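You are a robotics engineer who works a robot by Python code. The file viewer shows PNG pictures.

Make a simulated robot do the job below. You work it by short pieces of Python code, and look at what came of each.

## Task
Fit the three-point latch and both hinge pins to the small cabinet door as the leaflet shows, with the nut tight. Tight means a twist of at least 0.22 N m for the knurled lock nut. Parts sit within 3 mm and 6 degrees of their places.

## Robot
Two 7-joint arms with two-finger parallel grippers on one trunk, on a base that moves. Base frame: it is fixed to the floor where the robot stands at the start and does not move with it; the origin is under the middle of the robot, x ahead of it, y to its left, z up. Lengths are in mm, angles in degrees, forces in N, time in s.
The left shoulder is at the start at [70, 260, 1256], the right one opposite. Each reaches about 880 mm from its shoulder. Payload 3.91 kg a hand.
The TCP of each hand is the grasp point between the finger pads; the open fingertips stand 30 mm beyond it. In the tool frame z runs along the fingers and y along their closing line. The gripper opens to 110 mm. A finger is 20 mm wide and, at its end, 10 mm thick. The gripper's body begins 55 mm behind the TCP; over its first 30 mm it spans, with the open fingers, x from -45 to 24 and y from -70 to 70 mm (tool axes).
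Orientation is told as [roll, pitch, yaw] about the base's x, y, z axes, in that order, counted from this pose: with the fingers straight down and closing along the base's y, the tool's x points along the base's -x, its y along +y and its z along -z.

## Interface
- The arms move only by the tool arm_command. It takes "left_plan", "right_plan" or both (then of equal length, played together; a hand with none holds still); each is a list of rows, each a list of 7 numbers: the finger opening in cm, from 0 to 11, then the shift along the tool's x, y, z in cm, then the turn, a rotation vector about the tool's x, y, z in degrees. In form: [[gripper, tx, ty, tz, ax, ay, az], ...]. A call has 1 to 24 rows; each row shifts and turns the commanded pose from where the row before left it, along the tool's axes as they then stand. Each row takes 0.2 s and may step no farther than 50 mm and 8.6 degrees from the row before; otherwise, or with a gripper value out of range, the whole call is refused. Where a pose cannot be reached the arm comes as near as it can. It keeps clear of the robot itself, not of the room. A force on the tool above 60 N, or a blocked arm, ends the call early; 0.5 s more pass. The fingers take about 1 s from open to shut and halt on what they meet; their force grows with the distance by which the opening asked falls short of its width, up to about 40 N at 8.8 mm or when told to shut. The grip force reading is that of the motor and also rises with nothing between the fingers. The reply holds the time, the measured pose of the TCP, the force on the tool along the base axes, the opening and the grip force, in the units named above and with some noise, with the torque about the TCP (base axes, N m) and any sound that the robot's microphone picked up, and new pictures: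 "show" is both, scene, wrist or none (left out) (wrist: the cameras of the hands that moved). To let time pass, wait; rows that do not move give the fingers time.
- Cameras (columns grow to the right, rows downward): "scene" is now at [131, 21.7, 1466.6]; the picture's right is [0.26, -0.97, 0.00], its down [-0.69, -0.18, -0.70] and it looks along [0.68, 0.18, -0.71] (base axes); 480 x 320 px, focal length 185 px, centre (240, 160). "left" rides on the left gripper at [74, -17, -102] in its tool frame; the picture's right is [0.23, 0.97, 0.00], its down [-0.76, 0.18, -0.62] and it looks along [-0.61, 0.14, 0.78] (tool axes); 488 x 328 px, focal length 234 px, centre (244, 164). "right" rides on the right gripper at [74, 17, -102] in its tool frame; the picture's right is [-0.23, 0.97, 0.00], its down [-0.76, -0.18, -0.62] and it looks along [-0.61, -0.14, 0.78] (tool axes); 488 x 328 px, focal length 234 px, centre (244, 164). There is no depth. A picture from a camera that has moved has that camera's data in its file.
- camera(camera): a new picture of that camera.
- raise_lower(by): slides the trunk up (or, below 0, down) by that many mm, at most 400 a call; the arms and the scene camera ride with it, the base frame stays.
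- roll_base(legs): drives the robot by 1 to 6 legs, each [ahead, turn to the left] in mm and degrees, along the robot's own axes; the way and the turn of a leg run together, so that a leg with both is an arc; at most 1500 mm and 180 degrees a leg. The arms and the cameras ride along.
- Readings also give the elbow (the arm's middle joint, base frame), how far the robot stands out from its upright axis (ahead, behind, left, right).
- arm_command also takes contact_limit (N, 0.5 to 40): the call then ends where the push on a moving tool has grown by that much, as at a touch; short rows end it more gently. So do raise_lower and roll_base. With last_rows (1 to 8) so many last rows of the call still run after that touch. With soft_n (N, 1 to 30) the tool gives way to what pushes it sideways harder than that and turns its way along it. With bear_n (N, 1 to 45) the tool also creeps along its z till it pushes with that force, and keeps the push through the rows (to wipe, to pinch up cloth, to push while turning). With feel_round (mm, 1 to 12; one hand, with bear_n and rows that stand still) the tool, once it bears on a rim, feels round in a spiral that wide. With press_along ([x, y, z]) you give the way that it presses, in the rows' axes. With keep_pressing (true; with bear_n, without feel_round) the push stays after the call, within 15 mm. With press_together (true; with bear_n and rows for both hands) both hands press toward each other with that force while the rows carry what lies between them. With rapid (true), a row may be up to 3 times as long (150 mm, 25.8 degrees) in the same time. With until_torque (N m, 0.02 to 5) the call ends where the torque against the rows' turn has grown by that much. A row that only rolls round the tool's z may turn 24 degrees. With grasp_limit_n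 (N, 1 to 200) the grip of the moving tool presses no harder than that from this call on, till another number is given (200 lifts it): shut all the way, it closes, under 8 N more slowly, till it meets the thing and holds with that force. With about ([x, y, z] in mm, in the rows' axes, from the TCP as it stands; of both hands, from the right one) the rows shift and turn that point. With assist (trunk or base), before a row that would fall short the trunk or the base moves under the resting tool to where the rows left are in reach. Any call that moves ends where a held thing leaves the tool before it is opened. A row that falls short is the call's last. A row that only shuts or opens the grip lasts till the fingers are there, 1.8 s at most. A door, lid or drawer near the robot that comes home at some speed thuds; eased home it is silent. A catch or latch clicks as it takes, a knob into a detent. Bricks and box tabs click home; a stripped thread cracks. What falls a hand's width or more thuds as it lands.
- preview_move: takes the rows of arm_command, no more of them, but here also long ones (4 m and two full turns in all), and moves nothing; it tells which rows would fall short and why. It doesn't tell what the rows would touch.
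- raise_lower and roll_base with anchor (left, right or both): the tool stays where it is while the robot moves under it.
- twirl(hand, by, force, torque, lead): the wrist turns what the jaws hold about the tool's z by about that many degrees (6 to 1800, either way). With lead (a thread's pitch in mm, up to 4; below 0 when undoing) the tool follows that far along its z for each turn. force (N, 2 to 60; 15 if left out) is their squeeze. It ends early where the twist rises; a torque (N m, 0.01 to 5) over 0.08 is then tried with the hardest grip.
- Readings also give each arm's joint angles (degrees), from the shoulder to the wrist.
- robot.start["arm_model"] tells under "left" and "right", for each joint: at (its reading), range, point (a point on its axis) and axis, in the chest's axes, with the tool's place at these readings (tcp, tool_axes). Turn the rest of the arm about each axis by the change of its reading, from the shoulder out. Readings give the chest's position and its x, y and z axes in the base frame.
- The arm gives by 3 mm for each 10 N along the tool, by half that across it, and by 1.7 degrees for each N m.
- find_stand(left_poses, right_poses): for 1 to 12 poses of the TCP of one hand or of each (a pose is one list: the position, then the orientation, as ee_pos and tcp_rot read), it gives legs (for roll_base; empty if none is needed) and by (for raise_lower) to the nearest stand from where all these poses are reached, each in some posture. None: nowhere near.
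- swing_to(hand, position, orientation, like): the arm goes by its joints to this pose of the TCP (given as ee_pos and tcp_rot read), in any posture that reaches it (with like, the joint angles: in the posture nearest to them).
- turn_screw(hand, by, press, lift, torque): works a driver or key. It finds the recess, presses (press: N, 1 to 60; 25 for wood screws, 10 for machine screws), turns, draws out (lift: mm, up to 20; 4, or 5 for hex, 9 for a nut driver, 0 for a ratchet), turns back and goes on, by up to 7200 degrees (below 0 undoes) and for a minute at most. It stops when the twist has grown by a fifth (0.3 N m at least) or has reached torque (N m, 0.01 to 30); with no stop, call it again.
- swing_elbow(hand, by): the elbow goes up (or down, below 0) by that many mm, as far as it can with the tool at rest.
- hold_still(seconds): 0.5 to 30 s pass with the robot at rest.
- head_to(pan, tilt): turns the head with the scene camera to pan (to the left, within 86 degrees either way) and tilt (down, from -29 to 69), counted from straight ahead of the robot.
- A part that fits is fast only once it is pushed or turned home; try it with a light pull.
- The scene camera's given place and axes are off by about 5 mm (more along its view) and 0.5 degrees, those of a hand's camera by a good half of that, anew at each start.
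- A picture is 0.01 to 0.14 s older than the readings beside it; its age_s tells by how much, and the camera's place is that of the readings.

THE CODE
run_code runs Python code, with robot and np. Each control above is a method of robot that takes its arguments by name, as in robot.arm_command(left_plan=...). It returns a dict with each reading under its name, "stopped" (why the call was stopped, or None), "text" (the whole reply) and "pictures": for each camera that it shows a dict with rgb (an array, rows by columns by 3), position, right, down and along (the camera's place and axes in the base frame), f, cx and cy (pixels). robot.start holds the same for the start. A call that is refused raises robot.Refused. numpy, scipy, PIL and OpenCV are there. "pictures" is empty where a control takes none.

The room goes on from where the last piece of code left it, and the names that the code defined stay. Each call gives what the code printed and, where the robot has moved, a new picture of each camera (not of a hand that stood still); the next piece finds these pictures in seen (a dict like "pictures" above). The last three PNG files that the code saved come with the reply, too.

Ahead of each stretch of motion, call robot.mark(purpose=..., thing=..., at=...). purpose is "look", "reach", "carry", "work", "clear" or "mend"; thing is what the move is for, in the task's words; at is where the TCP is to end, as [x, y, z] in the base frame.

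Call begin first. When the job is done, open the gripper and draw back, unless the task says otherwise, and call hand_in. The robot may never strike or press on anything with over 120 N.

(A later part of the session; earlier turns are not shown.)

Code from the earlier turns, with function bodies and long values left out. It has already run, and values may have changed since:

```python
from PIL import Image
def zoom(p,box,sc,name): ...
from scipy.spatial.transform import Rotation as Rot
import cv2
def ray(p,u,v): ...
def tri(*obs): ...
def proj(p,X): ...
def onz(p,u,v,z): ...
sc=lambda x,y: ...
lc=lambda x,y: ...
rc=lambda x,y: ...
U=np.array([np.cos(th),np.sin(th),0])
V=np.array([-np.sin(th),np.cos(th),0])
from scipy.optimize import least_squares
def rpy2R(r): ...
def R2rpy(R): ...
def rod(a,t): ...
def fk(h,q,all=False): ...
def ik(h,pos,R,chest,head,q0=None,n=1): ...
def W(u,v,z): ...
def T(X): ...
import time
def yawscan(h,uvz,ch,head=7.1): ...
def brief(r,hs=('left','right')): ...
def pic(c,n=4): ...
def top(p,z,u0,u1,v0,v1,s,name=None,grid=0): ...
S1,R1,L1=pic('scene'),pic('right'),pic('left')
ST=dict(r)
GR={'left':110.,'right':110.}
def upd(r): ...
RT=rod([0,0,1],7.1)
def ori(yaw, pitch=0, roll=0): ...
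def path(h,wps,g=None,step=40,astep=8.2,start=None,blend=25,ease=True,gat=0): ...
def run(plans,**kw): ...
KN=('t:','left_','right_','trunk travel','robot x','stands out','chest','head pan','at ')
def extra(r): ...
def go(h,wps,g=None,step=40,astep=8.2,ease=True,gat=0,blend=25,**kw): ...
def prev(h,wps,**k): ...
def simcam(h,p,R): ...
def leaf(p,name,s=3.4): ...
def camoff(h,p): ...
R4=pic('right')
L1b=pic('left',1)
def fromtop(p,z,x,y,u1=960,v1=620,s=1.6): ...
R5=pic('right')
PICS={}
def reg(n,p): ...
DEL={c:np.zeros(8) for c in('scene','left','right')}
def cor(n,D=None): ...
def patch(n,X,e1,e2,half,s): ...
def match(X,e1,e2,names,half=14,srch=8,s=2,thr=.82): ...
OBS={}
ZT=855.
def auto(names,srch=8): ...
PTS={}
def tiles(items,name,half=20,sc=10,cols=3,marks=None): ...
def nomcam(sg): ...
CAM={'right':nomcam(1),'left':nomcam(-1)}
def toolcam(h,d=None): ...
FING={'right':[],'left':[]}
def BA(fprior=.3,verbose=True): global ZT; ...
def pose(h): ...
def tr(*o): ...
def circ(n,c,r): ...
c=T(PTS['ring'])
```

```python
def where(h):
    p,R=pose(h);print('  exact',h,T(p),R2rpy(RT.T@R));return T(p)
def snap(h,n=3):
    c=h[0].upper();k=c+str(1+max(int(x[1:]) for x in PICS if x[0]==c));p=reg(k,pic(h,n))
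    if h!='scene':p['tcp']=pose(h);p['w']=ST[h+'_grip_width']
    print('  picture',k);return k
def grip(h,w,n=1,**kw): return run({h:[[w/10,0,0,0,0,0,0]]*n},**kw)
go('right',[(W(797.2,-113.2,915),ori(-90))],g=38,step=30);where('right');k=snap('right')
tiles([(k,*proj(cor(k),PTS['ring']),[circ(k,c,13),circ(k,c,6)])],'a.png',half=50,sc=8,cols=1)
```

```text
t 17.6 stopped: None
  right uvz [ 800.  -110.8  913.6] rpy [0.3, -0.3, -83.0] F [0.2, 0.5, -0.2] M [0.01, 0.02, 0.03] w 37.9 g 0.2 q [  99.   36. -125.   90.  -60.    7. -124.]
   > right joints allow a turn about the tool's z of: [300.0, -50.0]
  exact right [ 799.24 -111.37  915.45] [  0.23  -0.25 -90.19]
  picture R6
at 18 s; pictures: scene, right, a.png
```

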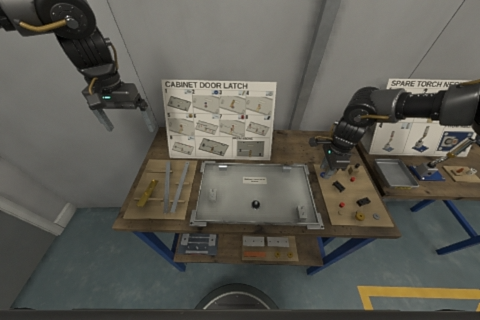

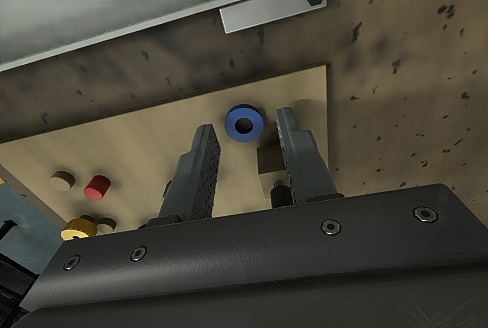

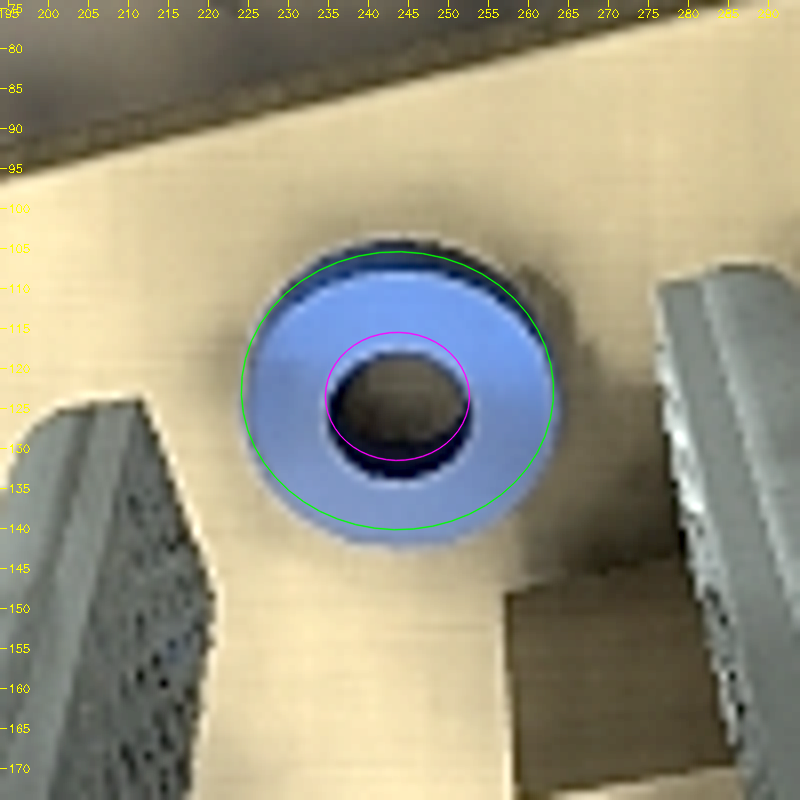

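```python
print(R5['sd'],R4['sd'],PICS['R6']['sd'])
for i in range(4):
    r=robot.camera(camera='right');print(r['taken'],r['pictures']['right']['position'],r['pictures']['right']['along']*100,r['text'][-60:]);time.sleep(.15)
OBS['ring'].append(('R6',244.0,125.6));OBS['ring'][0]=('R5',245.9,77.4)
auto([n for n in PICS if n[0]!='S'],5);BA()
tiles([(n,*proj(cor(n),PTS[k]),[proj(cor(n),PTS[k])]) for k in('brdFL','ring') for n in('R6','R5','R4')],'a.png',half=22,sc=10)
```

```text
[0. 0. 0.] [0. 0. 0.] [0. 0. 0.]
 [ 814.7   64.1 1017.5] [ -6.42 -62.21 -78.03] taken
 [ 814.7   64.1 1017.5] [ -6.42 -62.21 -78.03] taken
 [ 814.7   64.1 1017.5] [ -6.42 -62.21 -78.03] taken
 [ 814.7   64.1 1017.5] [ -6.42 -62.21 -78.03] taken
scene [ 1.99 -2.92  0.14  0.31  0.2  -0.21  0.01] sd [4.38 4.29 5.13 0.39 0.38 0.5  0.53]
left [ 0.62  2.71 -3.94 -0.12 -0.07 -0.03 -0.14] sd [1.07 1.26 1.17 0.17 0.12 0.1  0.27]
right [-0.46 -2.25  4.64  0.02 -0.44  0.05 -0.05] sd [0.13 0.12 0.35 0.02 0.02 0.02 0.08]
ZT 860.65 0.33 npts 137 {'S1': (1, 0.02), 'R0': (16, 0.37), 'R1': (109, 0.18), 'R2': (91, 0.15), 'R4': (30, 0.47), 'R5': (45, 0.44), 'L0': (9, 0.2), 'L1': (20, 0.16), 'R6': (28, 0.57)}
scrNR [592.92 -52.77 875.  ] [0.45 0.82 0.08 0.66 0.78 0.02]
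scrFR [846.85 -51.6  873.92] [0.38 0.62]
brdFL [852.75 -88.48 867.11] [0.69 0.62 0.37]
brdNL [603.26 -88.75 869.1 ] [0.15 0.46 0.72 0.42]
ring [ 797.27 -113.23  874.25] [0.57 0.67 0.17 0.04 0.61]
nut [ 625.93 -180.35  889.85] [0.14 0.46 0.32 0.29]
washer [ 634.01 -243.54  873.67] [0.13 0.47 0.24]
at 18 s; pictures: a.png
```

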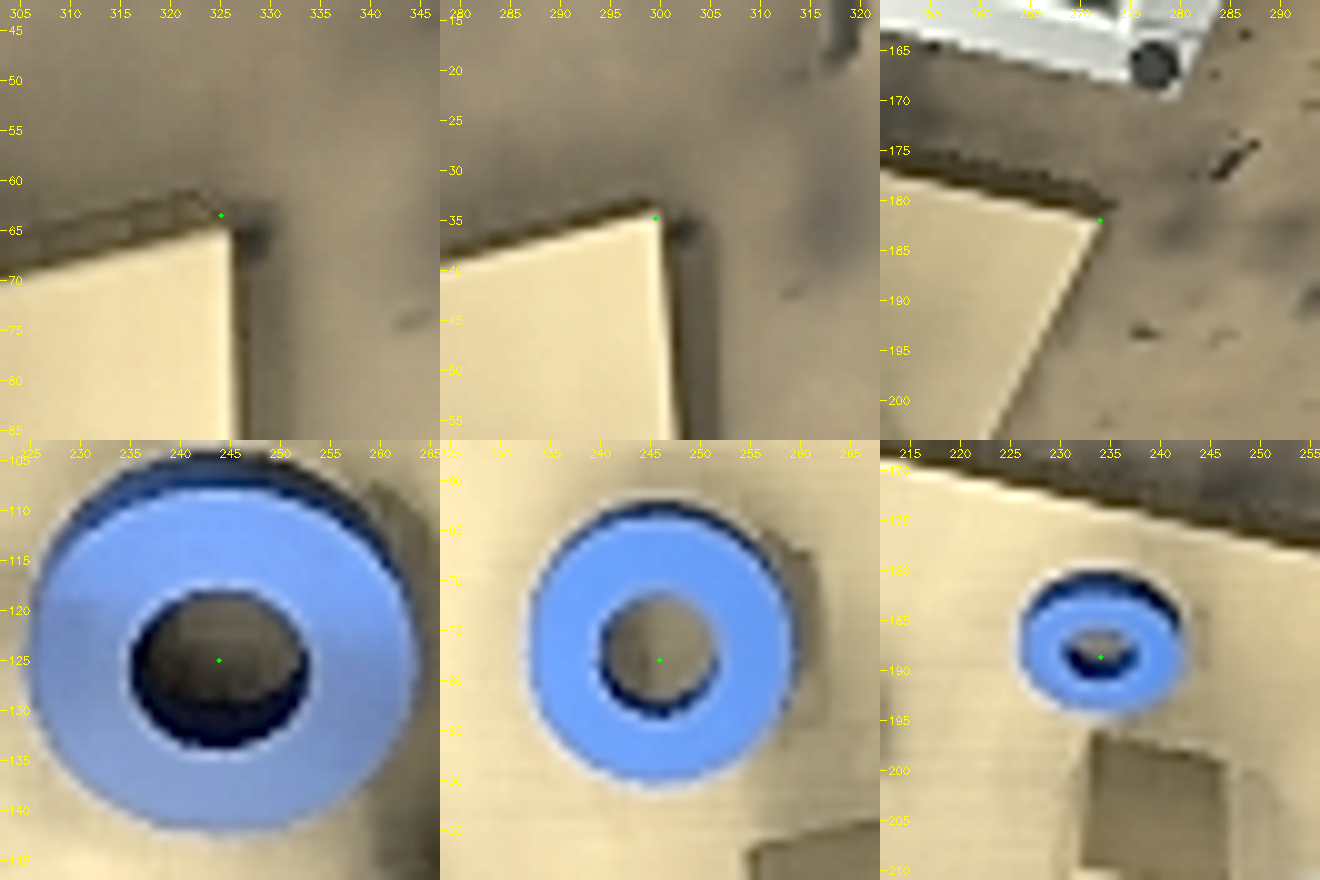

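```python
def at(n,u,v,z): return T(onz(cor(n),u,v,z))
c=at('R6',244,125.6,874.3);print(c)
r=go('right',[(W(c[0],c[1],899.3),ori(-90))],step=8,ease=False,contact_limit=3);where('right');where('left')
r=grip('right',0,grasp_limit_n=20);where('right');where('left');k=snap('right')
zoom(PICS[k],(170,80,320,200),7,'a.png')
```

```text
[ 797.24 -113.67  874.3 ]
t 19.1 stopped: stopped in row 3 (right hand): the force on the tool changed by as much as was asked; the commanded pose now lies on the row's line, as far along as the tool got
  right uvz [ 796.2 -113.8  899.6] rpy [0.1, 0.2, -83.0] F [0.0, -0.2, 0.6] M [0.03, -0.01, -0.03] w 37.9 g 0.0 q [  98.   36. -125.   90.  -59.    6. -125.]
   > right joints allow a turn about the tool's z of: [300.0, -50.0]
   > stopped in row 3 (right hand): the force on the tool changed by as much as was asked; the commanded pose now lies on the row's line, as far along as the tool got
  exact right [ 796.41 -114.6   901.61] [  0.12   0.2  -90.12]
  exact left [ 779.63  531.53 1121.87] [-0.    0.02  1.48]
t 20.3 stopped: None
  right uvz [ 796.3 -113.8  899.5] rpy [0.0, 0.2, -83.1] F [-1.0, 0.2, -0.3] M [-0.07, 0.01, 0.0] w 23.8 g 18.5 q [  98.   36. -125.   90.  -59.    6. -125.]
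   > left_mean force: [0.0, 0.03, 0.04]
   > right_mean force: [-0.16, -0.09, 0.28]
   > right joints allow a turn about the tool's z of: [300.0, -50.0]
  exact right [ 796.51 -114.68  901.58] [  0.01   0.17 -90.13]
  exact left [ 779.74  531.53 1121.98] [-0.    0.01  1.48]
  picture R7
at 20 s; pictures: scene, right, a.png
```

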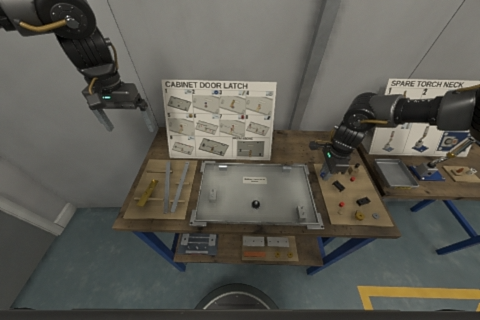

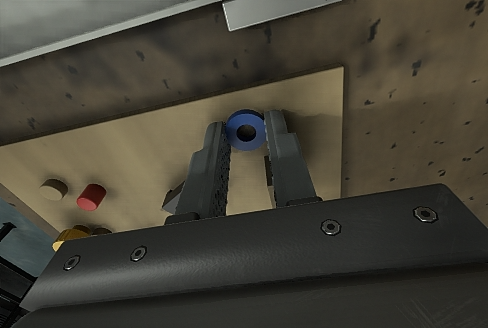

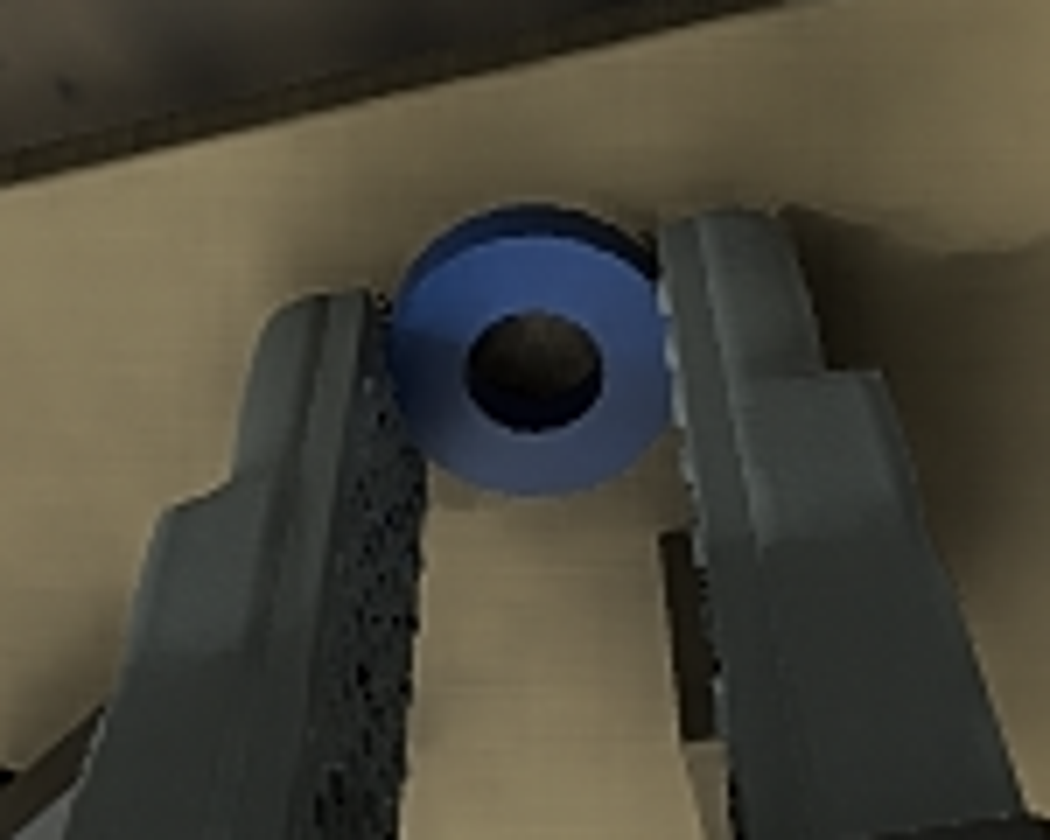

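```python
FING['right']=[(a,b+.6*np.sign(b),q) for a,b,q in FING['right']]
OBS['brdFL']=[('R5',300.0,34.3),('R4',272.0,182.0),('R6',326.1,64.7)]
auto([n for n in PICS if n[0]!='S'],5);BA()
def fitcirc(p,c,r,rng=1.5,arc=(0,360),sign=0,ch=None,e1=None,e2=None,it=3,fixr=False):
    e1=np.array([1.,0,0]) if e1 is None else e1;e2=np.array([0,1.,0]) if e2 is None else e2
    c=np.array(c,float);g=(p['rgb'].astype(np.float32)@np.array(ch or [.3,.59,.11],np.float32))
    arcs=arc if isinstance(arc[0],tuple) else [arc]
    a=np.radians(np.concatenate([np.arange(x,y,5) for x,y in arcs]));D=np.cos(a)[:,None]*e1+np.sin(a)[:,None]*e2
    for k in range(it):
        t=np.linspace(-rng,rng,61);m=(proj(p,c+D[:,None]*(r+t)[None,:,None])-.5).astype(np.float32)
        from scipy.ndimage import gaussian_filter1d as gf,map_coordinates as mc
        G=gf(mc(g,[m[...,1],m[...,0]],order=3),4,axis=1,order=1,mode='nearest');G=np.abs(G) if sign==0 else G*sign
        d=t[G.argmax(1)];w=np.sqrt(np.maximum(G.max(1),1e-6));A=np.c_[np.cos(a),np.sin(a),np.ones(len(a))*(not fixr)]
        ww=w
        for j in range(5):
            x=np.linalg.lstsq(A*ww[:,None],d*ww,rcond=None)[0];res=d-A@x;ww=w/(1+(res/.25)**2)
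        c=c+x[0]*e1+x[1]*e2;r+=x[2];rng=max(rng*.7,.8)
    return c,round(float(r),2),round(float(np.median(abs(res))),2)
def tc(n): return dict(toolcam(PICS[n]['cam']),rgb=PICS[n]['rgb'])
for n in('R4','R5','R6','R7'):
    for z in(874,876):
        cc,rr,e=fitcirc(cor(n),W(797,-113.6,z),13,sign=1,arc=(170,380));print(n,T(cc),rr,e)
for z in(25,27):print(fitcirc(tc('R7'),[1,0,z],6,sign=1),fitcirc(tc('R7'),[1,0,z],13,arc=((-40,40),(130,230))))
tiles([(n,*proj(cor(n),W(659,159,890))) for n in('R0','R1','L0')],'a.png',half=16,sc=15)
```

```text
scene [ 2.1  -3.13  0.17  0.33  0.21 -0.22  0.01] sd [4.37 4.29 5.13 0.39 0.38 0.5  0.53]
left [ 0.27  2.01 -4.73 -0.2  -0.01 -0.14 -0.14] sd [1.08 1.26 1.17 0.17 0.12 0.1  0.27]
right [-0.65 -2.23  2.84 -0.07 -0.38 -0.01  0.13] sd [0.13 0.12 0.34 0.02 0.02 0.02 0.08]
ZT 862.46 0.32 npts 141 {'S1': (1, 0.03), 'R0': (16, 0.33), 'R1': (107, 0.19), 'R2': (88, 0.13), 'R4': (28, 0.4), 'R5': (42, 0.44), 'L0': (9, 0.21), 'L1': (20, 0.18), 'R6': (34, 0.49), 'R7': (22, 0.79)}
scrNR [592.98 -52.6  876.18] [0.46 0.74 0.19 0.56 0.63 0.03]
scrFR [846.86 -51.   875.48] [0.4  0.66]
brdFL [853.16 -87.99 869.05] [0.7  0.31 0.48]
brdNL [603.44 -88.55 870.38] [0.17 0.46 0.67 0.36]
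ring [ 797.39 -112.64  875.5 ] [0.48 0.53 0.26 0.15 0.49]
nut [ 626.23 -180.07  891.19] [0.15 0.42 0.3  0.19]
washer [ 634.42 -243.23  875.04] [0.15 0.54 0.31]
R4 [ 798.33 -112.85  874.  ] 14.11 0.33
R4 [ 797.81 -111.07  876.  ] 13.86 0.29
R5 [ 796.77 -113.32  874.  ] 12.48 0.16
R5 [ 796.93 -112.67  876.  ] 12.37 0.15
R6 [ 796.6  -114.49  874.  ] 12.72 0.11
R6 [ 796.88 -113.39  876.  ] 12.54 0.12
R7 [ 795.98 -116.13  874.  ] 12.35 0.14
R7 [ 796.26 -114.97  876.  ] 12.15 0.14
(array([ 1.12,  0.14, 25.  ]), 6.08, 0.05) (array([ 1.1 ,  0.11, 25.  ]), 13.11, 0.06)
(array([-0.05, -0.13, 27.  ]), 6.17, 0.05) (array([-0.08, -0.15, 27.  ]), 13.32, 0.07)
at 20 s; pictures: a.png
```

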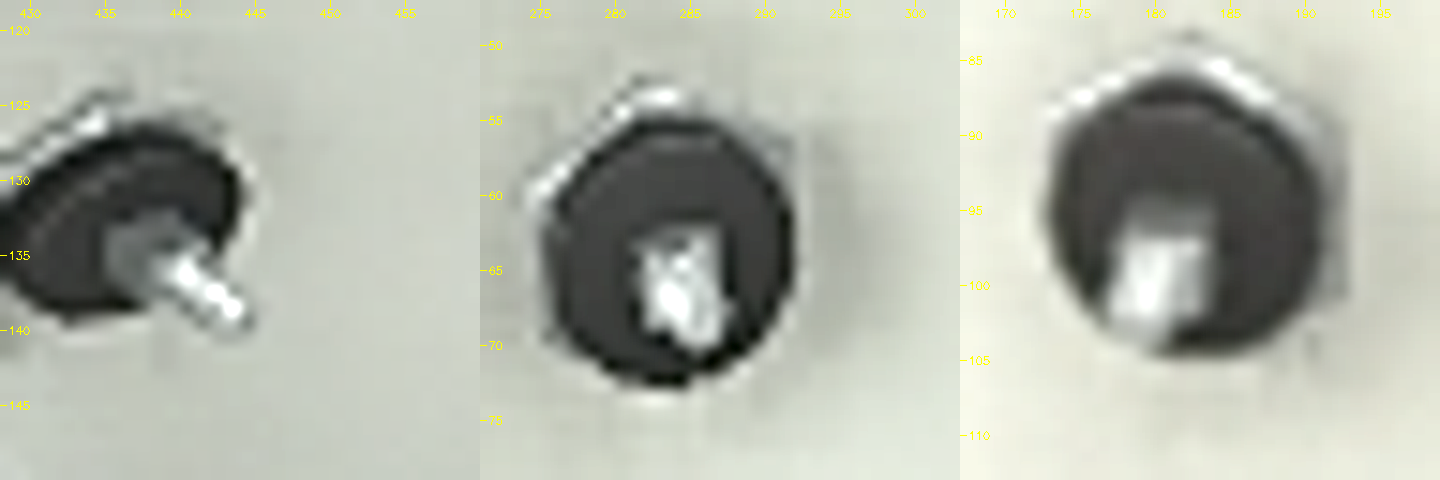

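```python
OBS['sptip']=[('R0',443.6,138.7),('R1',285.6,68.8),('L0',179,101.5)]
tip,e=tr(*OBS['sptip']);print(tip,e)
print(tr(('R0',436.3,133.2),('R1',284,64.3),('L0',181.8,96)))
assert 895<tip[2]<925
robot.mark(purpose='carry',thing='blue spacer ring of the latch',at=W(tip[0],tip[1],912).tolist())
go('right',[(W(795,-110,965),None),(W(tip[0],tip[1]-30,tip[2]+52),ori(-90))],blend=35);where('right');k=snap('right')
zoom(PICS[k],(170,30,320,170),7,'a.png')
```

```text
[664.76 154.17 896.75] [0.09, 0.6, 0.65]
(array([664.62, 153.91, 874.72]), [0.27, 0.57, 0.42])
t 22.8 stopped: None
  right uvz [666.  127.1 946.9] rpy [0.1, 0.1, -83.2] F [1.4, 1.2, -0.3] M [-0.02, 0.02, 0.02] w 23.4 g 20.4 q [  99.   11. -112.  116.  -68.   -1.  -76.]
   > right joints allow a turn about the tool's z of: [250.0, -100.0]
  exact right [665.32 126.33 948.6 ] [  0.18   0.11 -90.2 ]
  picture R8
at 23 s; pictures: scene, right, a.png
```

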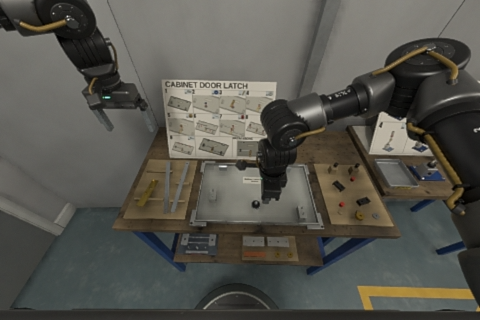

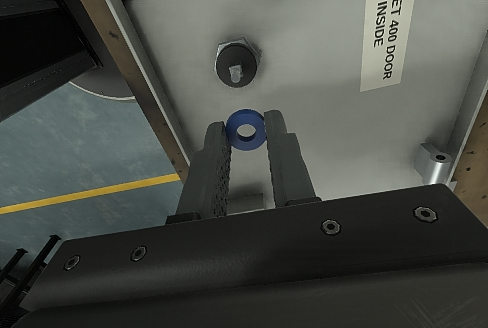

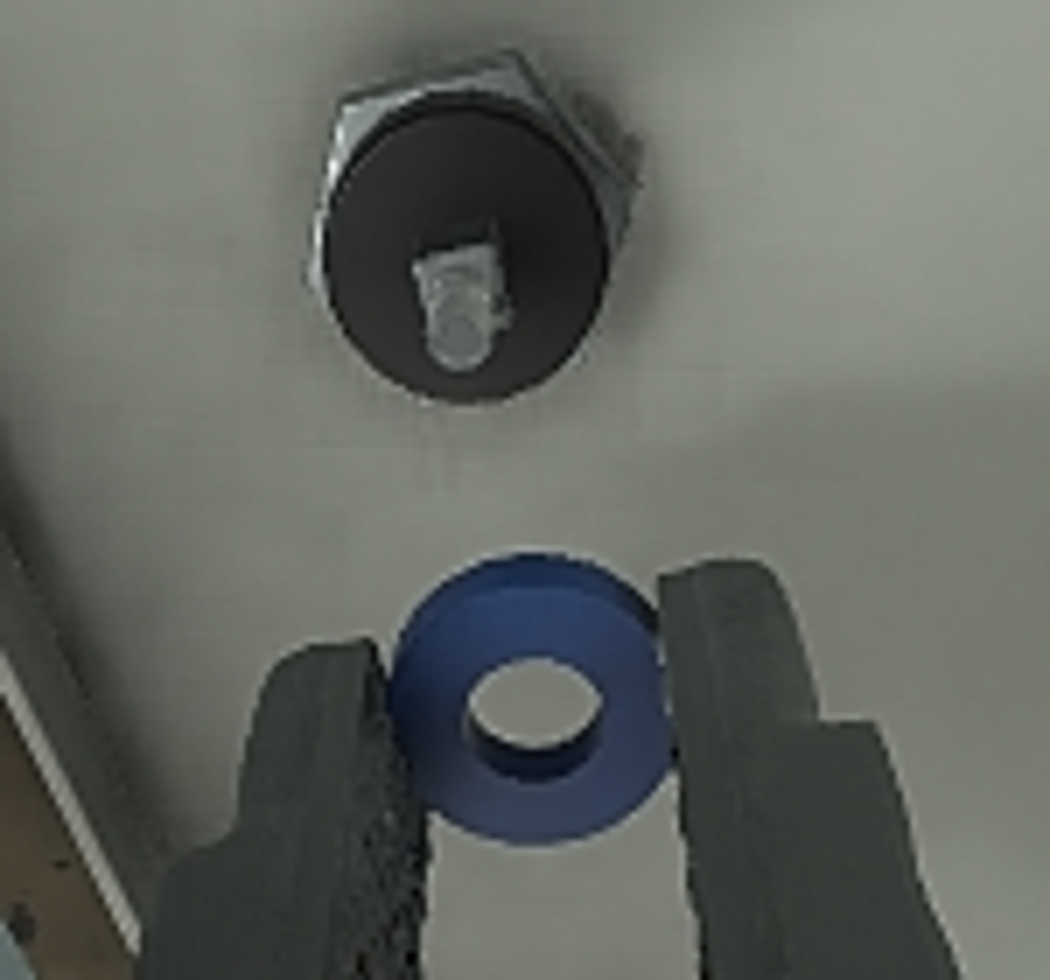

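```python
for z in(872,875,878):
    cc,rr,e=fitcirc(cor('R8'),onz(cor('R8'),236.5,66.5,z),15,sign=1,arc=(170,380));print(T(cc),rr,e)
OBS['house']=[('R8',*proj(cor('R8'),cc)),('R0',436.3,133.2),('R1',283.6,64.0),('L0',181.8,96)]
OBS['sptip'].append(('R8',235.7,78.7))
OBS['knR']=[('R4',852/3,316/3),('R8',440.5,157.6)]
OBS['lblNR']=[('R4',752/3,69/3),('R8',359.3,90.5),('L0',485/3,416/3),('R1',)+fromtop(R1,865,811,326)[1:]]
OBS['lblFR']=[('R4',835/3,97/3),('R8',400.5,82.2),('L0',489/3,455/3),('R1',)+fromtop(R1,865,810,277)[1:]]
BA()
tiles([(n,*proj(cor(n),PTS[k]),[proj(cor(n),PTS[k])]) for k in('sptip','knR','lblNR','lblFR') for n in('R8','R4')],'a.png',half=16,sc=11,cols=4)
```

```text
[664.32 152.3  872.  ] 14.75 0.08
[664.63 153.12 875.  ] 14.5 0.07
[664.93 153.93 878.  ] 14.25 0.07
scene [ 2.1  -3.16  0.18  0.33  0.21 -0.22  0.01] sd [4.37 4.29 5.13 0.39 0.38 0.5  0.53]
left [ 0.2   2.72 -4.75 -0.09  0.02 -0.14 -0.12] sd [0.88 1.16 1.13 0.15 0.11 0.1  0.26]
right [-0.71 -2.25  2.59 -0.08 -0.37 -0.01  0.19] sd [0.12 0.12 0.31 0.02 0.02 0.02 0.07]
ZT 862.58 0.29 npts 146 {'S1': (1, 0.03), 'R0': (18, 0.33), 'R1': (111, 0.21), 'R2': (88, 0.12), 'R4': (31, 0.41), 'R5': (42, 0.45), 'L0': (13, 0.35), 'L1': (20, 0.17), 'R6': (34, 0.49), 'R7': (22, 0.78), 'R8': (5, 0.27)}
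scrNR [593.   -52.58 876.31] [0.48 0.76 0.2  0.59 0.65 0.03]
scrFR [846.8  -50.91 875.68] [0.41 0.67]
brdFL [853.12 -87.88 869.23] [0.66 0.31 0.46]
brdNL [603.46 -88.53 870.5 ] [0.17 0.46 0.65 0.35]
ring [ 797.37 -112.57  875.58] [0.46 0.5  0.29 0.25 0.48]
nut [ 626.25 -180.04  891.31] [0.17 0.42 0.3  0.19]
washer [ 634.45 -243.19  875.16] [0.16 0.57 0.31]
sptip [664.58 153.33 897.93] [0.45 0.79 0.82 0.63]
house [664.49 153.35 875.08] [0.27 0.08 0.63 0.08]
knR [814.7   46.07 888.98] [0.06 0.12]
lblNR [754.73 109.92 864.01] [0.24 0.38 0.51 0.41]
lblFR [784.76 110.   865.07] [0.52 0.08 0.66 0.17]
code13:7: RuntimeWarning: invalid value encountered in divide
  im=np.ascontiguousarray((255*np.clip(im/np.percentile(im,99.7),0,1)**.8).astype(np.uint8))
code13:7: RuntimeWarning: invalid value encountered in cast
  im=np.ascontiguousarray((255*np.clip(im/np.percentile(im,99.7),0,1)**.8).astype(np.uint8))
at 23 s; pictures: a.png
```

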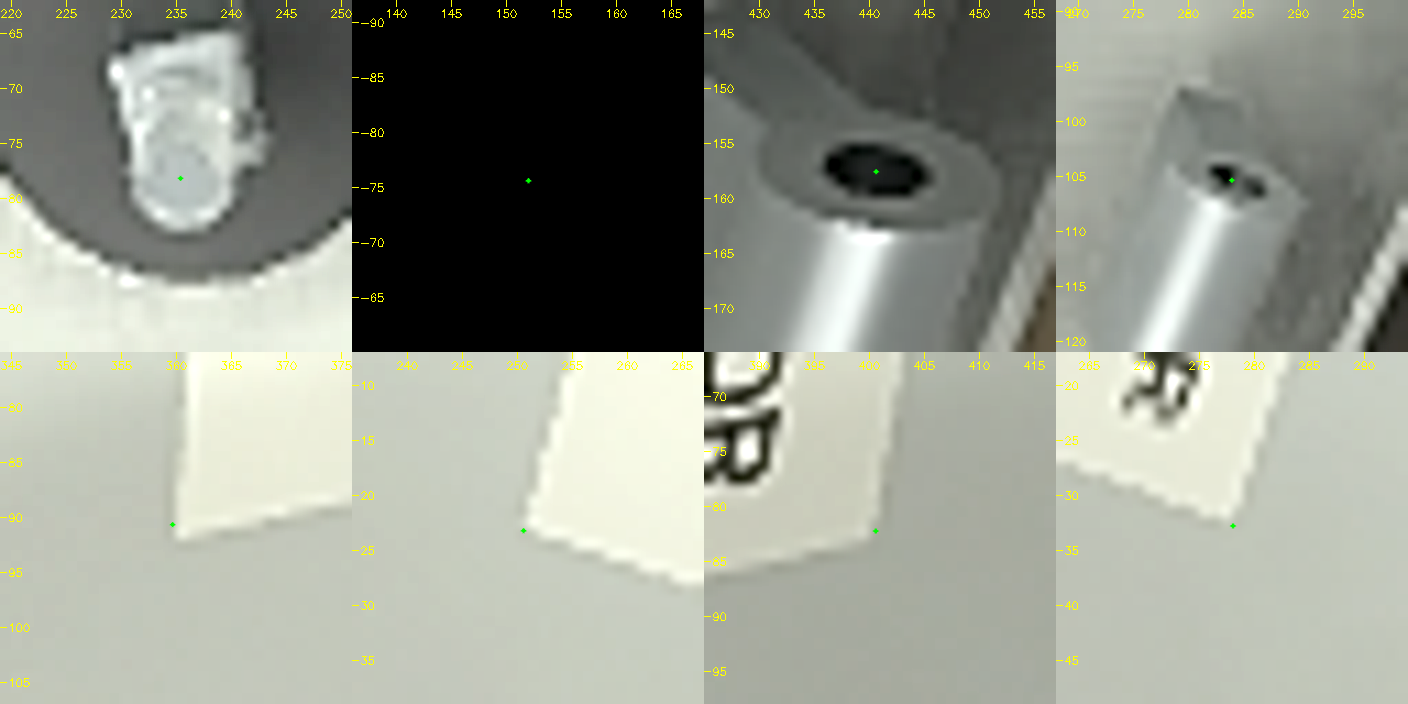

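```python
OBS['lblNR'][1]=('R8',359.9,91.9);OBS['lblFR'][1]=('R8',400.5,82.8)
CMD={h:pose(h) for h in('left','right')};LOG=[]
_path=path
def path(h,wps,g=None,step=40,astep=8.2,start=None,**k): return _path(h,wps,g,step,astep,start or CMD[h],**k)
import re
def sync(h): CMD[h]=pose(h)
def track(h,rows,r,kw):
    p,R=CMD[h];pm,Rm=pose(h);m=re.search(r'in row (\d+)',r['stopped'] or '');last=int(m.group(1)) if m else None
    for i,w in enumerate(rows):
        d=R@np.array(w[1:4])*10;k=1.
        if last==i+1:k=float((pm-p)@d/(d@d)) if d@d>1e-6 else 1.
        p=p+d*k;R=R@Rot.from_rotvec(np.radians(w[4:7])*np.clip(k,0,1)).as_matrix()
        if last==i+1:break
    e=pm-p;er=Rot.from_matrix(Rm@R.T).as_rotvec()
    F=np.linalg.norm(r[h+'_wrist_force'])
    g=1. if (np.linalg.norm(e)>6 or any(k in kw for k in('bear_n','soft_n','until_torque','about'))) else (.3 if F<3 and np.abs(np.array(rows)[:,1:]).sum()>0 else 0)
    CMD[h]=(p+g*e,Rot.from_rotvec(er*g).as_matrix()@R)
    print('  ',h,'cmd',T(CMD[h][0]),R2rpy(RT.T@CMD[h][1]),'meas-cmd',T(e),T(np.degrees(er)))
def run(plans,**kw):
    n=max(len(v) for v in plans.values())
    plans={h:v+[[v[-1][0],0,0,0,0,0,0]]*(n-len(v)) for h,v in plans.items()}
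    for i in range(0,n,24):
        r=upd(robot.arm_command(**{h+'_plan':v[i:i+24] for h,v in plans.items()},**kw))
        for h,v in plans.items():GR[h]=v[i:i+24][-1][0]*10;track(h,v[i:i+24],r,kw)
        if r['stopped']:break
    brief(r,plans.keys());extra(r,plans.keys())
    return r
def extra(r,hs=('left','right')):
    for l in r['text'].split('\n'):
        if (not l.startswith(KN+('stopped','right joints','left joints'))) or ('mean' in l and l.startswith(tuple(hs))):print('   >',l)
def snap(h,n=3):
    c=h[0].upper();k=c+str(1+max(int(x[1:]) for x in PICS if x[0]==c));p=reg(k,pic(h,n))
    if h!='scene':p['tcp']=pose(h);p['w']=ST[h+'_grip_width'];p['cmd']=CMD[h]
    print('  picture',k);return k
def cc_(n):
    t=tc(n);p,R=PICS[n]['cmd']
    return dict(t,position=p+R@t['position'],right=R@t['right'],down=R@t['down'],along=R@t['along'])
def at(n,u,v,z): return T(onz(cc_(n) if 'cmd' in PICS[n] else cor(n),u,v,z))
def circ(n,c,r):
    a=np.linspace(0,2*np.pi,49);return proj(cc_(n) if 'cmd' in PICS[n] else cor(n),W(*c)+r*(np.cos(a)[:,None]*U+np.sin(a)[:,None]*V))
def poly(n,P): return proj(cc_(n) if 'cmd' in PICS[n] else cor(n),np.array([W(*q) for q in P]))
SP=np.array([664.6,153.2])
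go('right',[(W(SP[0],SP[1]-1.1,936),ori(-90)),(W(SP[0],SP[1]-1.1,920),ori(-90))],step=8,blend=4,contact_limit=4);k=snap('right')
sq=lambda z,a=4:[(SP[0]+x*a,SP[1]+y*a,z) for x,y in[(1,1),(1,-1),(-1,-1),(-1,1),(1,1)]]
tiles([(k,245,122,[circ(k,(*SP,875),14.5),circ(k,(*SP,898),3)])],'a.png',half=40,sc=11,cols=1)
```

```text
right cmd [664.26 152.16 919.78] [ -0.11  -0.01 -89.92] meas-cmd [-1.14  0.21 -0.74] [-0.04  0.37  0.25]
t 25.1 stopped: None
  right uvz [666.4 152.8 916.9] rpy [-0.4, 0.1, -82.7] F [0.4, 0.6, 0.1] M [-0.02, 0.01, 0.0] w 23.4 g 20.2 q [  96.    7. -114.  110.  -66.   -2.  -77.]
  picture R9
at 25 s; pictures: scene, right, a.png
```

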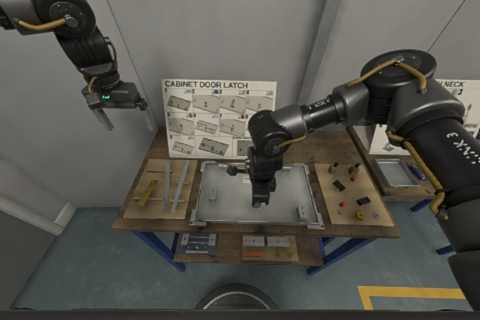

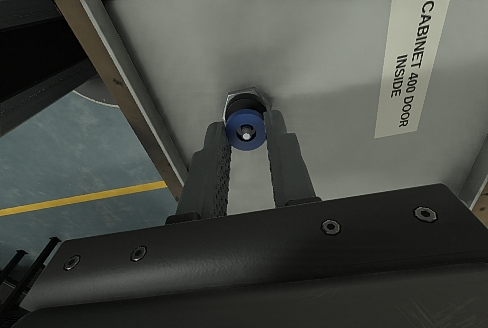

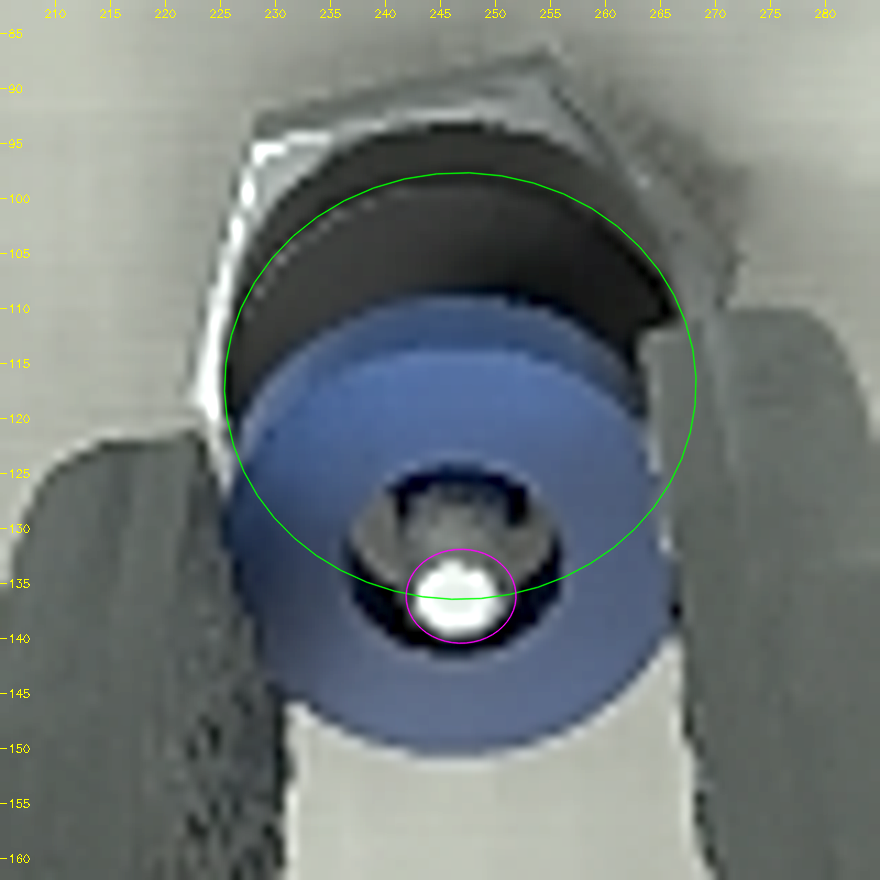

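```python
def rel(h,d,**k): return go(h,[(CMD[h][0]+W(*d),None)],**k)
r=rel('right',(0.1,0,-17),step=3,ease=False,contact_limit=4);k=snap('right')
tiles([(k,245,130,[circ(k,(*SP,875),14.5),circ(k,(*SP,898),3)])],'a.png',half=40,sc=11,cols=1)
```

```text
right cmd [664.58 152.08 917.09] [ -0.21   0.   -89.89] meas-cmd [ 1.02 -0.27  0.01] [0.05 0.34 0.12]
t 26.2 stopped: stopped in row 3 (right hand): the force on the tool changed by as much as was asked; the commanded pose now lies on the row's line, as far along as the tool got
  right uvz [665.4 151.  915. ] rpy [-0.3, 0.1, -82.7] F [-0.5, 0.8, -0.5] M [0.02, -0.01, 0.01] w 23.4 g 20.3 q [  96.    7. -114.  110.  -66.   -2.  -77.]
  picture R10
at 26 s; pictures: scene, a.png
```

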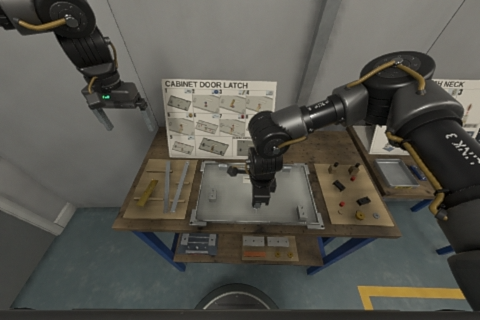

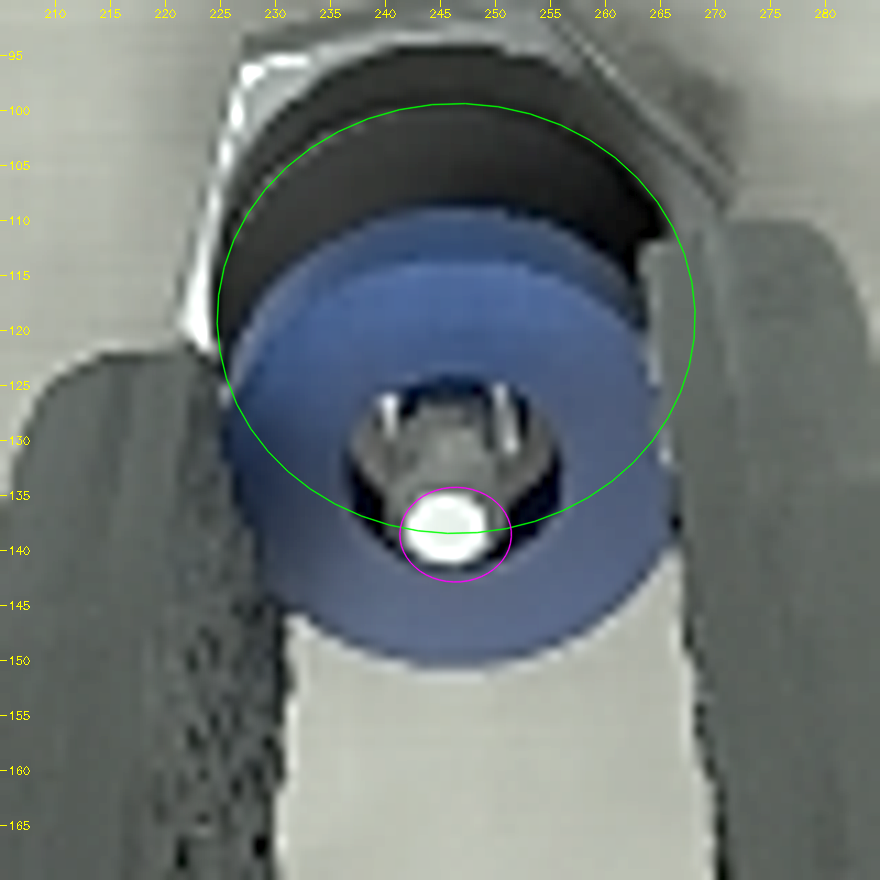

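```python
for n,uv in(('R9',(246.7,136.2)),('R10',(245.6,138.0))):
    print(at(n,*uv,898),T(fitcirc(cc_(n),W(*SP,PICS[n]['cmd'][0][2]-25),6,sign=1)[0]))
rel('right',(-.45,.2,-1),ease=False)
r=run({'right':[[0,0,0,0,0,0,0]]*4},bear_n=5,feel_round=2);k=snap('right')
tiles([(k,245,130,[circ(k,(*SP,875),14.5),circ(k,(*SP,898),3)])],'a.png',half=40,sc=11,cols=1)
```

```text
[664.5  153.23 898.  ] [664.33 153.39 894.78]
[664.25 153.72 898.  ] [664.53 152.98 892.09]
   right cmd [664.1  152.26 916.1 ] [ -0.22   0.01 -89.86] meas-cmd [-0.11 -0.08  0.04] [0.03 0.02 0.08]
t 26.7 stopped: None
  right uvz [664.9 151.2 915. ] rpy [-0.4, 0.1, -82.6] F [1.4, 0.7, -0.6] M [0.03, -0.06, -0.02] w 23.4 g 20.4 q [  96.    7. -114.  110.  -66.   -2.  -77.]
   right cmd [664.19 153.44 909.38] [ -0.33   0.02 -89.81] meas-cmd [ 0.09  1.18 -6.72] [0.   0.12 0.06]
t 29.8 stopped: stopped in row 4 (right hand): it sank and bears again, or is held from two sides; the commanded pose is now the measured one
  right uvz [663.9 153.3 906.2] rpy [-0.4, 0.0, -82.7] F [0.5, 0.7, 0.4] M [0.01, -0.04, 0.03] w 23.4 g 20.0 q [  95.    6. -115.  110.  -65.   -3.  -77.]
   > right_mean force: [0.91, 0.5, 2.8]
   > the right tool went since the first touch: [-0.2, 0.9, -8.5]
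  picture R11
at 30 s; pictures: scene, right, a.png
```

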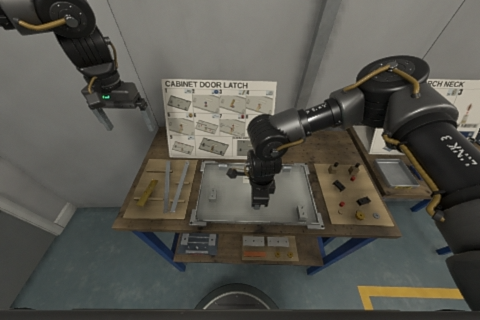

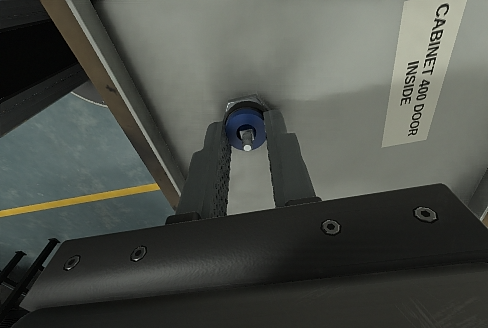

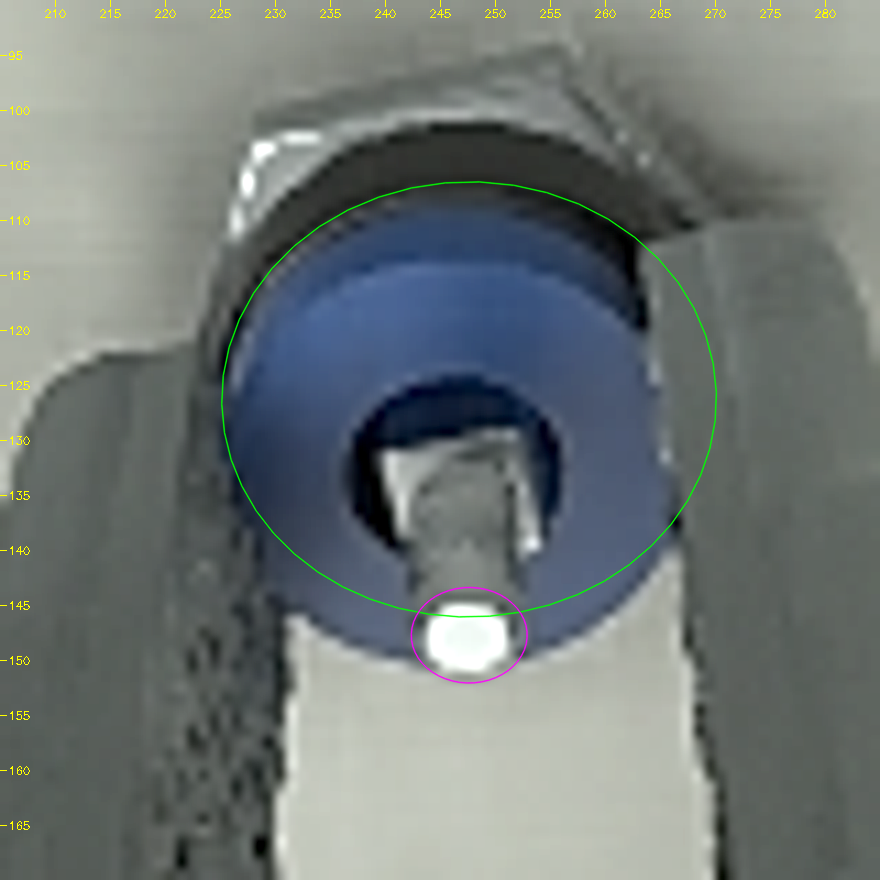

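```python
robot.mark(purpose='clear',thing='blue spacer ring of the latch',at=W(634,-235,965).tolist())
grip('right',34,grasp_limit_n=200)
go('right',[(W(664.2,153.4,950),None),(W(660,120,960),None)],blend=15);k1=snap('right')
robot.mark(purpose='reach',thing='washer of the latch',at=W(634,-243,901).tolist())
go('right',[(W(634.4,-243.2,965),ori(-90))]);k2=snap('right')
tiles([(k1,*proj(cc_(k1),W(*SP,882)),[circ(k1,(*SP,881),13)]),('L0',405,135),('L1',250,20)],'a.png',half=35,sc=7)
zoom(PICS[k2],(100,0,488,220),4,'b.png')
```

```text
right cmd [664.19 153.44 909.38] [ -0.33   0.02 -89.81] meas-cmd [ 0.26  0.24 -0.18] [-0.02 -0.02 -0.01]
t 30.6 stopped: None
  right uvz [664.2 153.6 906. ] rpy [-0.4, 0.0, -82.8] F [-0.3, -0.8, 0.0] M [-0.01, -0.01, -0.02] w 34.5 g 0.0 q [  95.    6. -115.  109.  -65.   -3.  -78.]
   > right_mean force: [-0.05, 0.16, 0.21]
   right cmd [660.43 119.59 959.22] [ -0.34   0.04 -89.79] meas-cmd [ 1.44 -1.36 -2.61] [0.08 0.04 0.04]
t 31.7 stopped: None
  right uvz [660.8 119.3 956.4] rpy [-0.3, 0.1, -82.7] F [0.3, 0.3, 1.0] M [0.02, -0.01, -0.02] w 34.5 g 0.1 q [ 100.   12. -112.  118.  -68.    0.  -76.]
  picture R12
   right cmd [ 634.32 -244.26  964.31] [  0.09   0.1  -89.92] meas-cmd [-0.26 -3.55 -2.3 ] [ 0.32 -0.29  0.28]
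t 34.3 stopped: None
  right uvz [ 634.1 -246.7  960.8] rpy [0.2, 0.3, -82.6] F [-0.6, -0.1, -0.6] M [-0.04, 0.0, 0.01] w 34.5 g 0.0 q [ 110.   71. -123.  121.  -74.   -2. -131.]
  picture R13
at 34 s; pictures: scene, right, a.png, b.png
```

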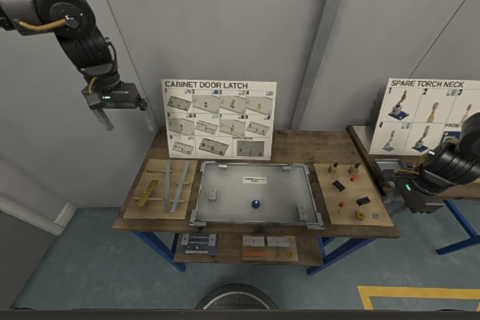

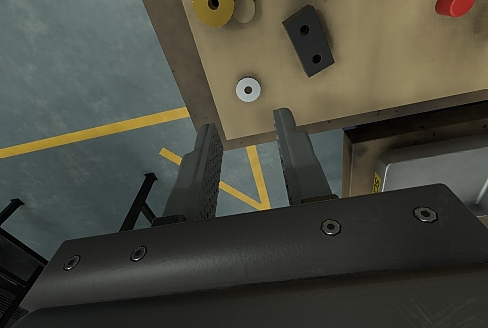

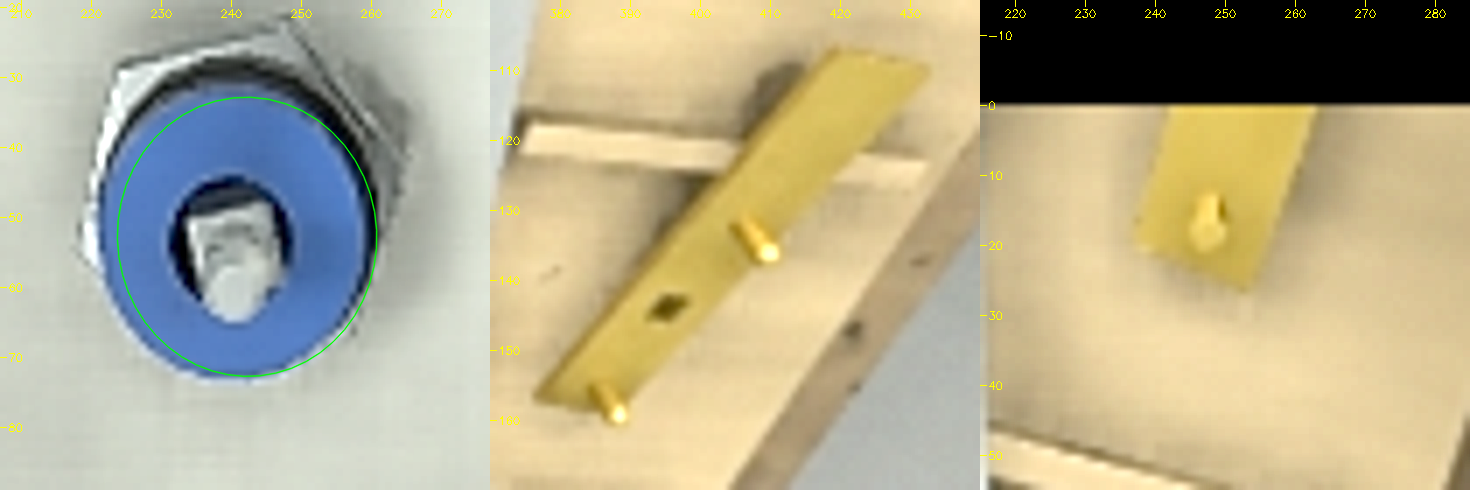

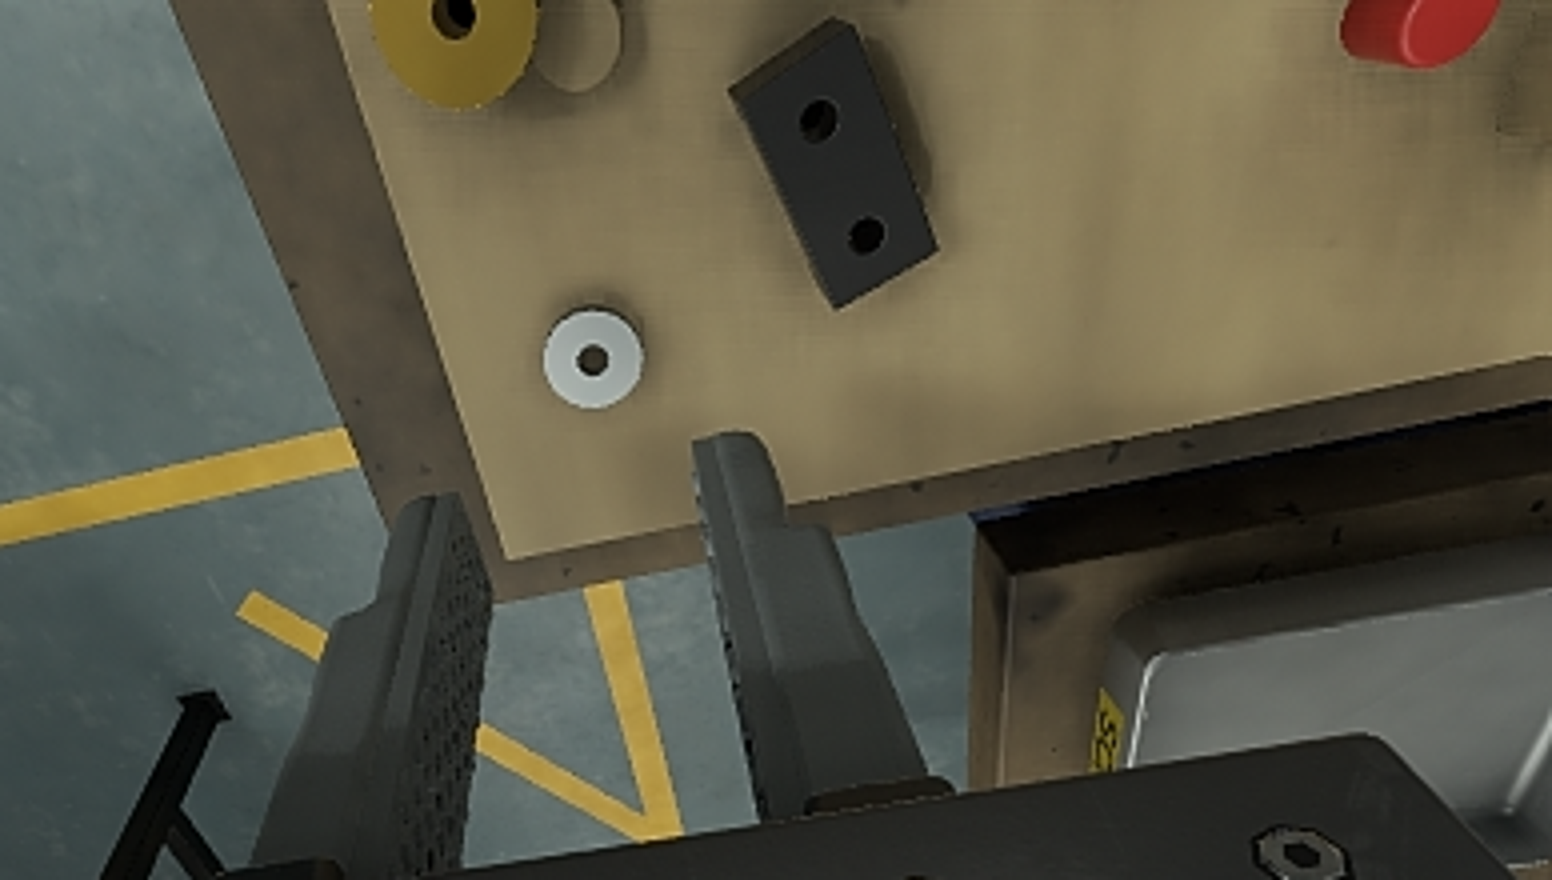

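```python
print(tr(('L0',388.3,159),('L1',247.6,18.8)),at('L0',395.3,143.7,877),at('L0',425,107.5,884))
robot.mark(purpose='reach',thing='brass cam of the latch',at=W(715,543,903).tolist())
go('left',[(W(730,505,1030),ori(-90))],g=70);k1=snap('left')
go('left',[(W(705,543,955),ori(-189))],g=38);k2=snap('left')
zoom(PICS[k1],(0,0,488,240),3,'a.png');zoom(PICS[k2],(0,0,488,240),3,'b.png')
```

```text
(array([741.35, 526.96, 886.25]), [0.33, 0.41]) [712.83 530.7  877.  ] [638.64 536.8  884.  ]
   left cmd [ 729.83  504.46 1029.65] [ -0.03   0.04 -90.07] meas-cmd [-0.56 -1.8  -1.18] [ 0.12  0.09 -0.22]
t 37.3 stopped: None
  left uvz [ 729.5  503.3 1030.1] rpy [-0.2, 0.1, -83.0] F [0.5, 0.8, 0.0] M [0.02, 0.0, -0.02] w 70.0 g 0.1 q [ 117.   36. -125.  111.  -66.   14.   69.]
  picture L2
   left cmd [704.71 543.77 954.99] [ -0.03  -0.07 171.02] meas-cmd [-0.96  2.58 -0.04] [0.12 0.2  0.08]
t 40.6 stopped: None
  left uvz [704.6 544.7 954.7] rpy [-0.1, -0.1, 178.2] F [-0.1, 0.3, 0.4] M [0.03, -0.01, -0.01] w 37.6 g 0.2 q [ 107.   44. -125.  113.  -65.    3.  -34.]
  picture L3
at 41 s; pictures: scene, left, a.png, b.png
```

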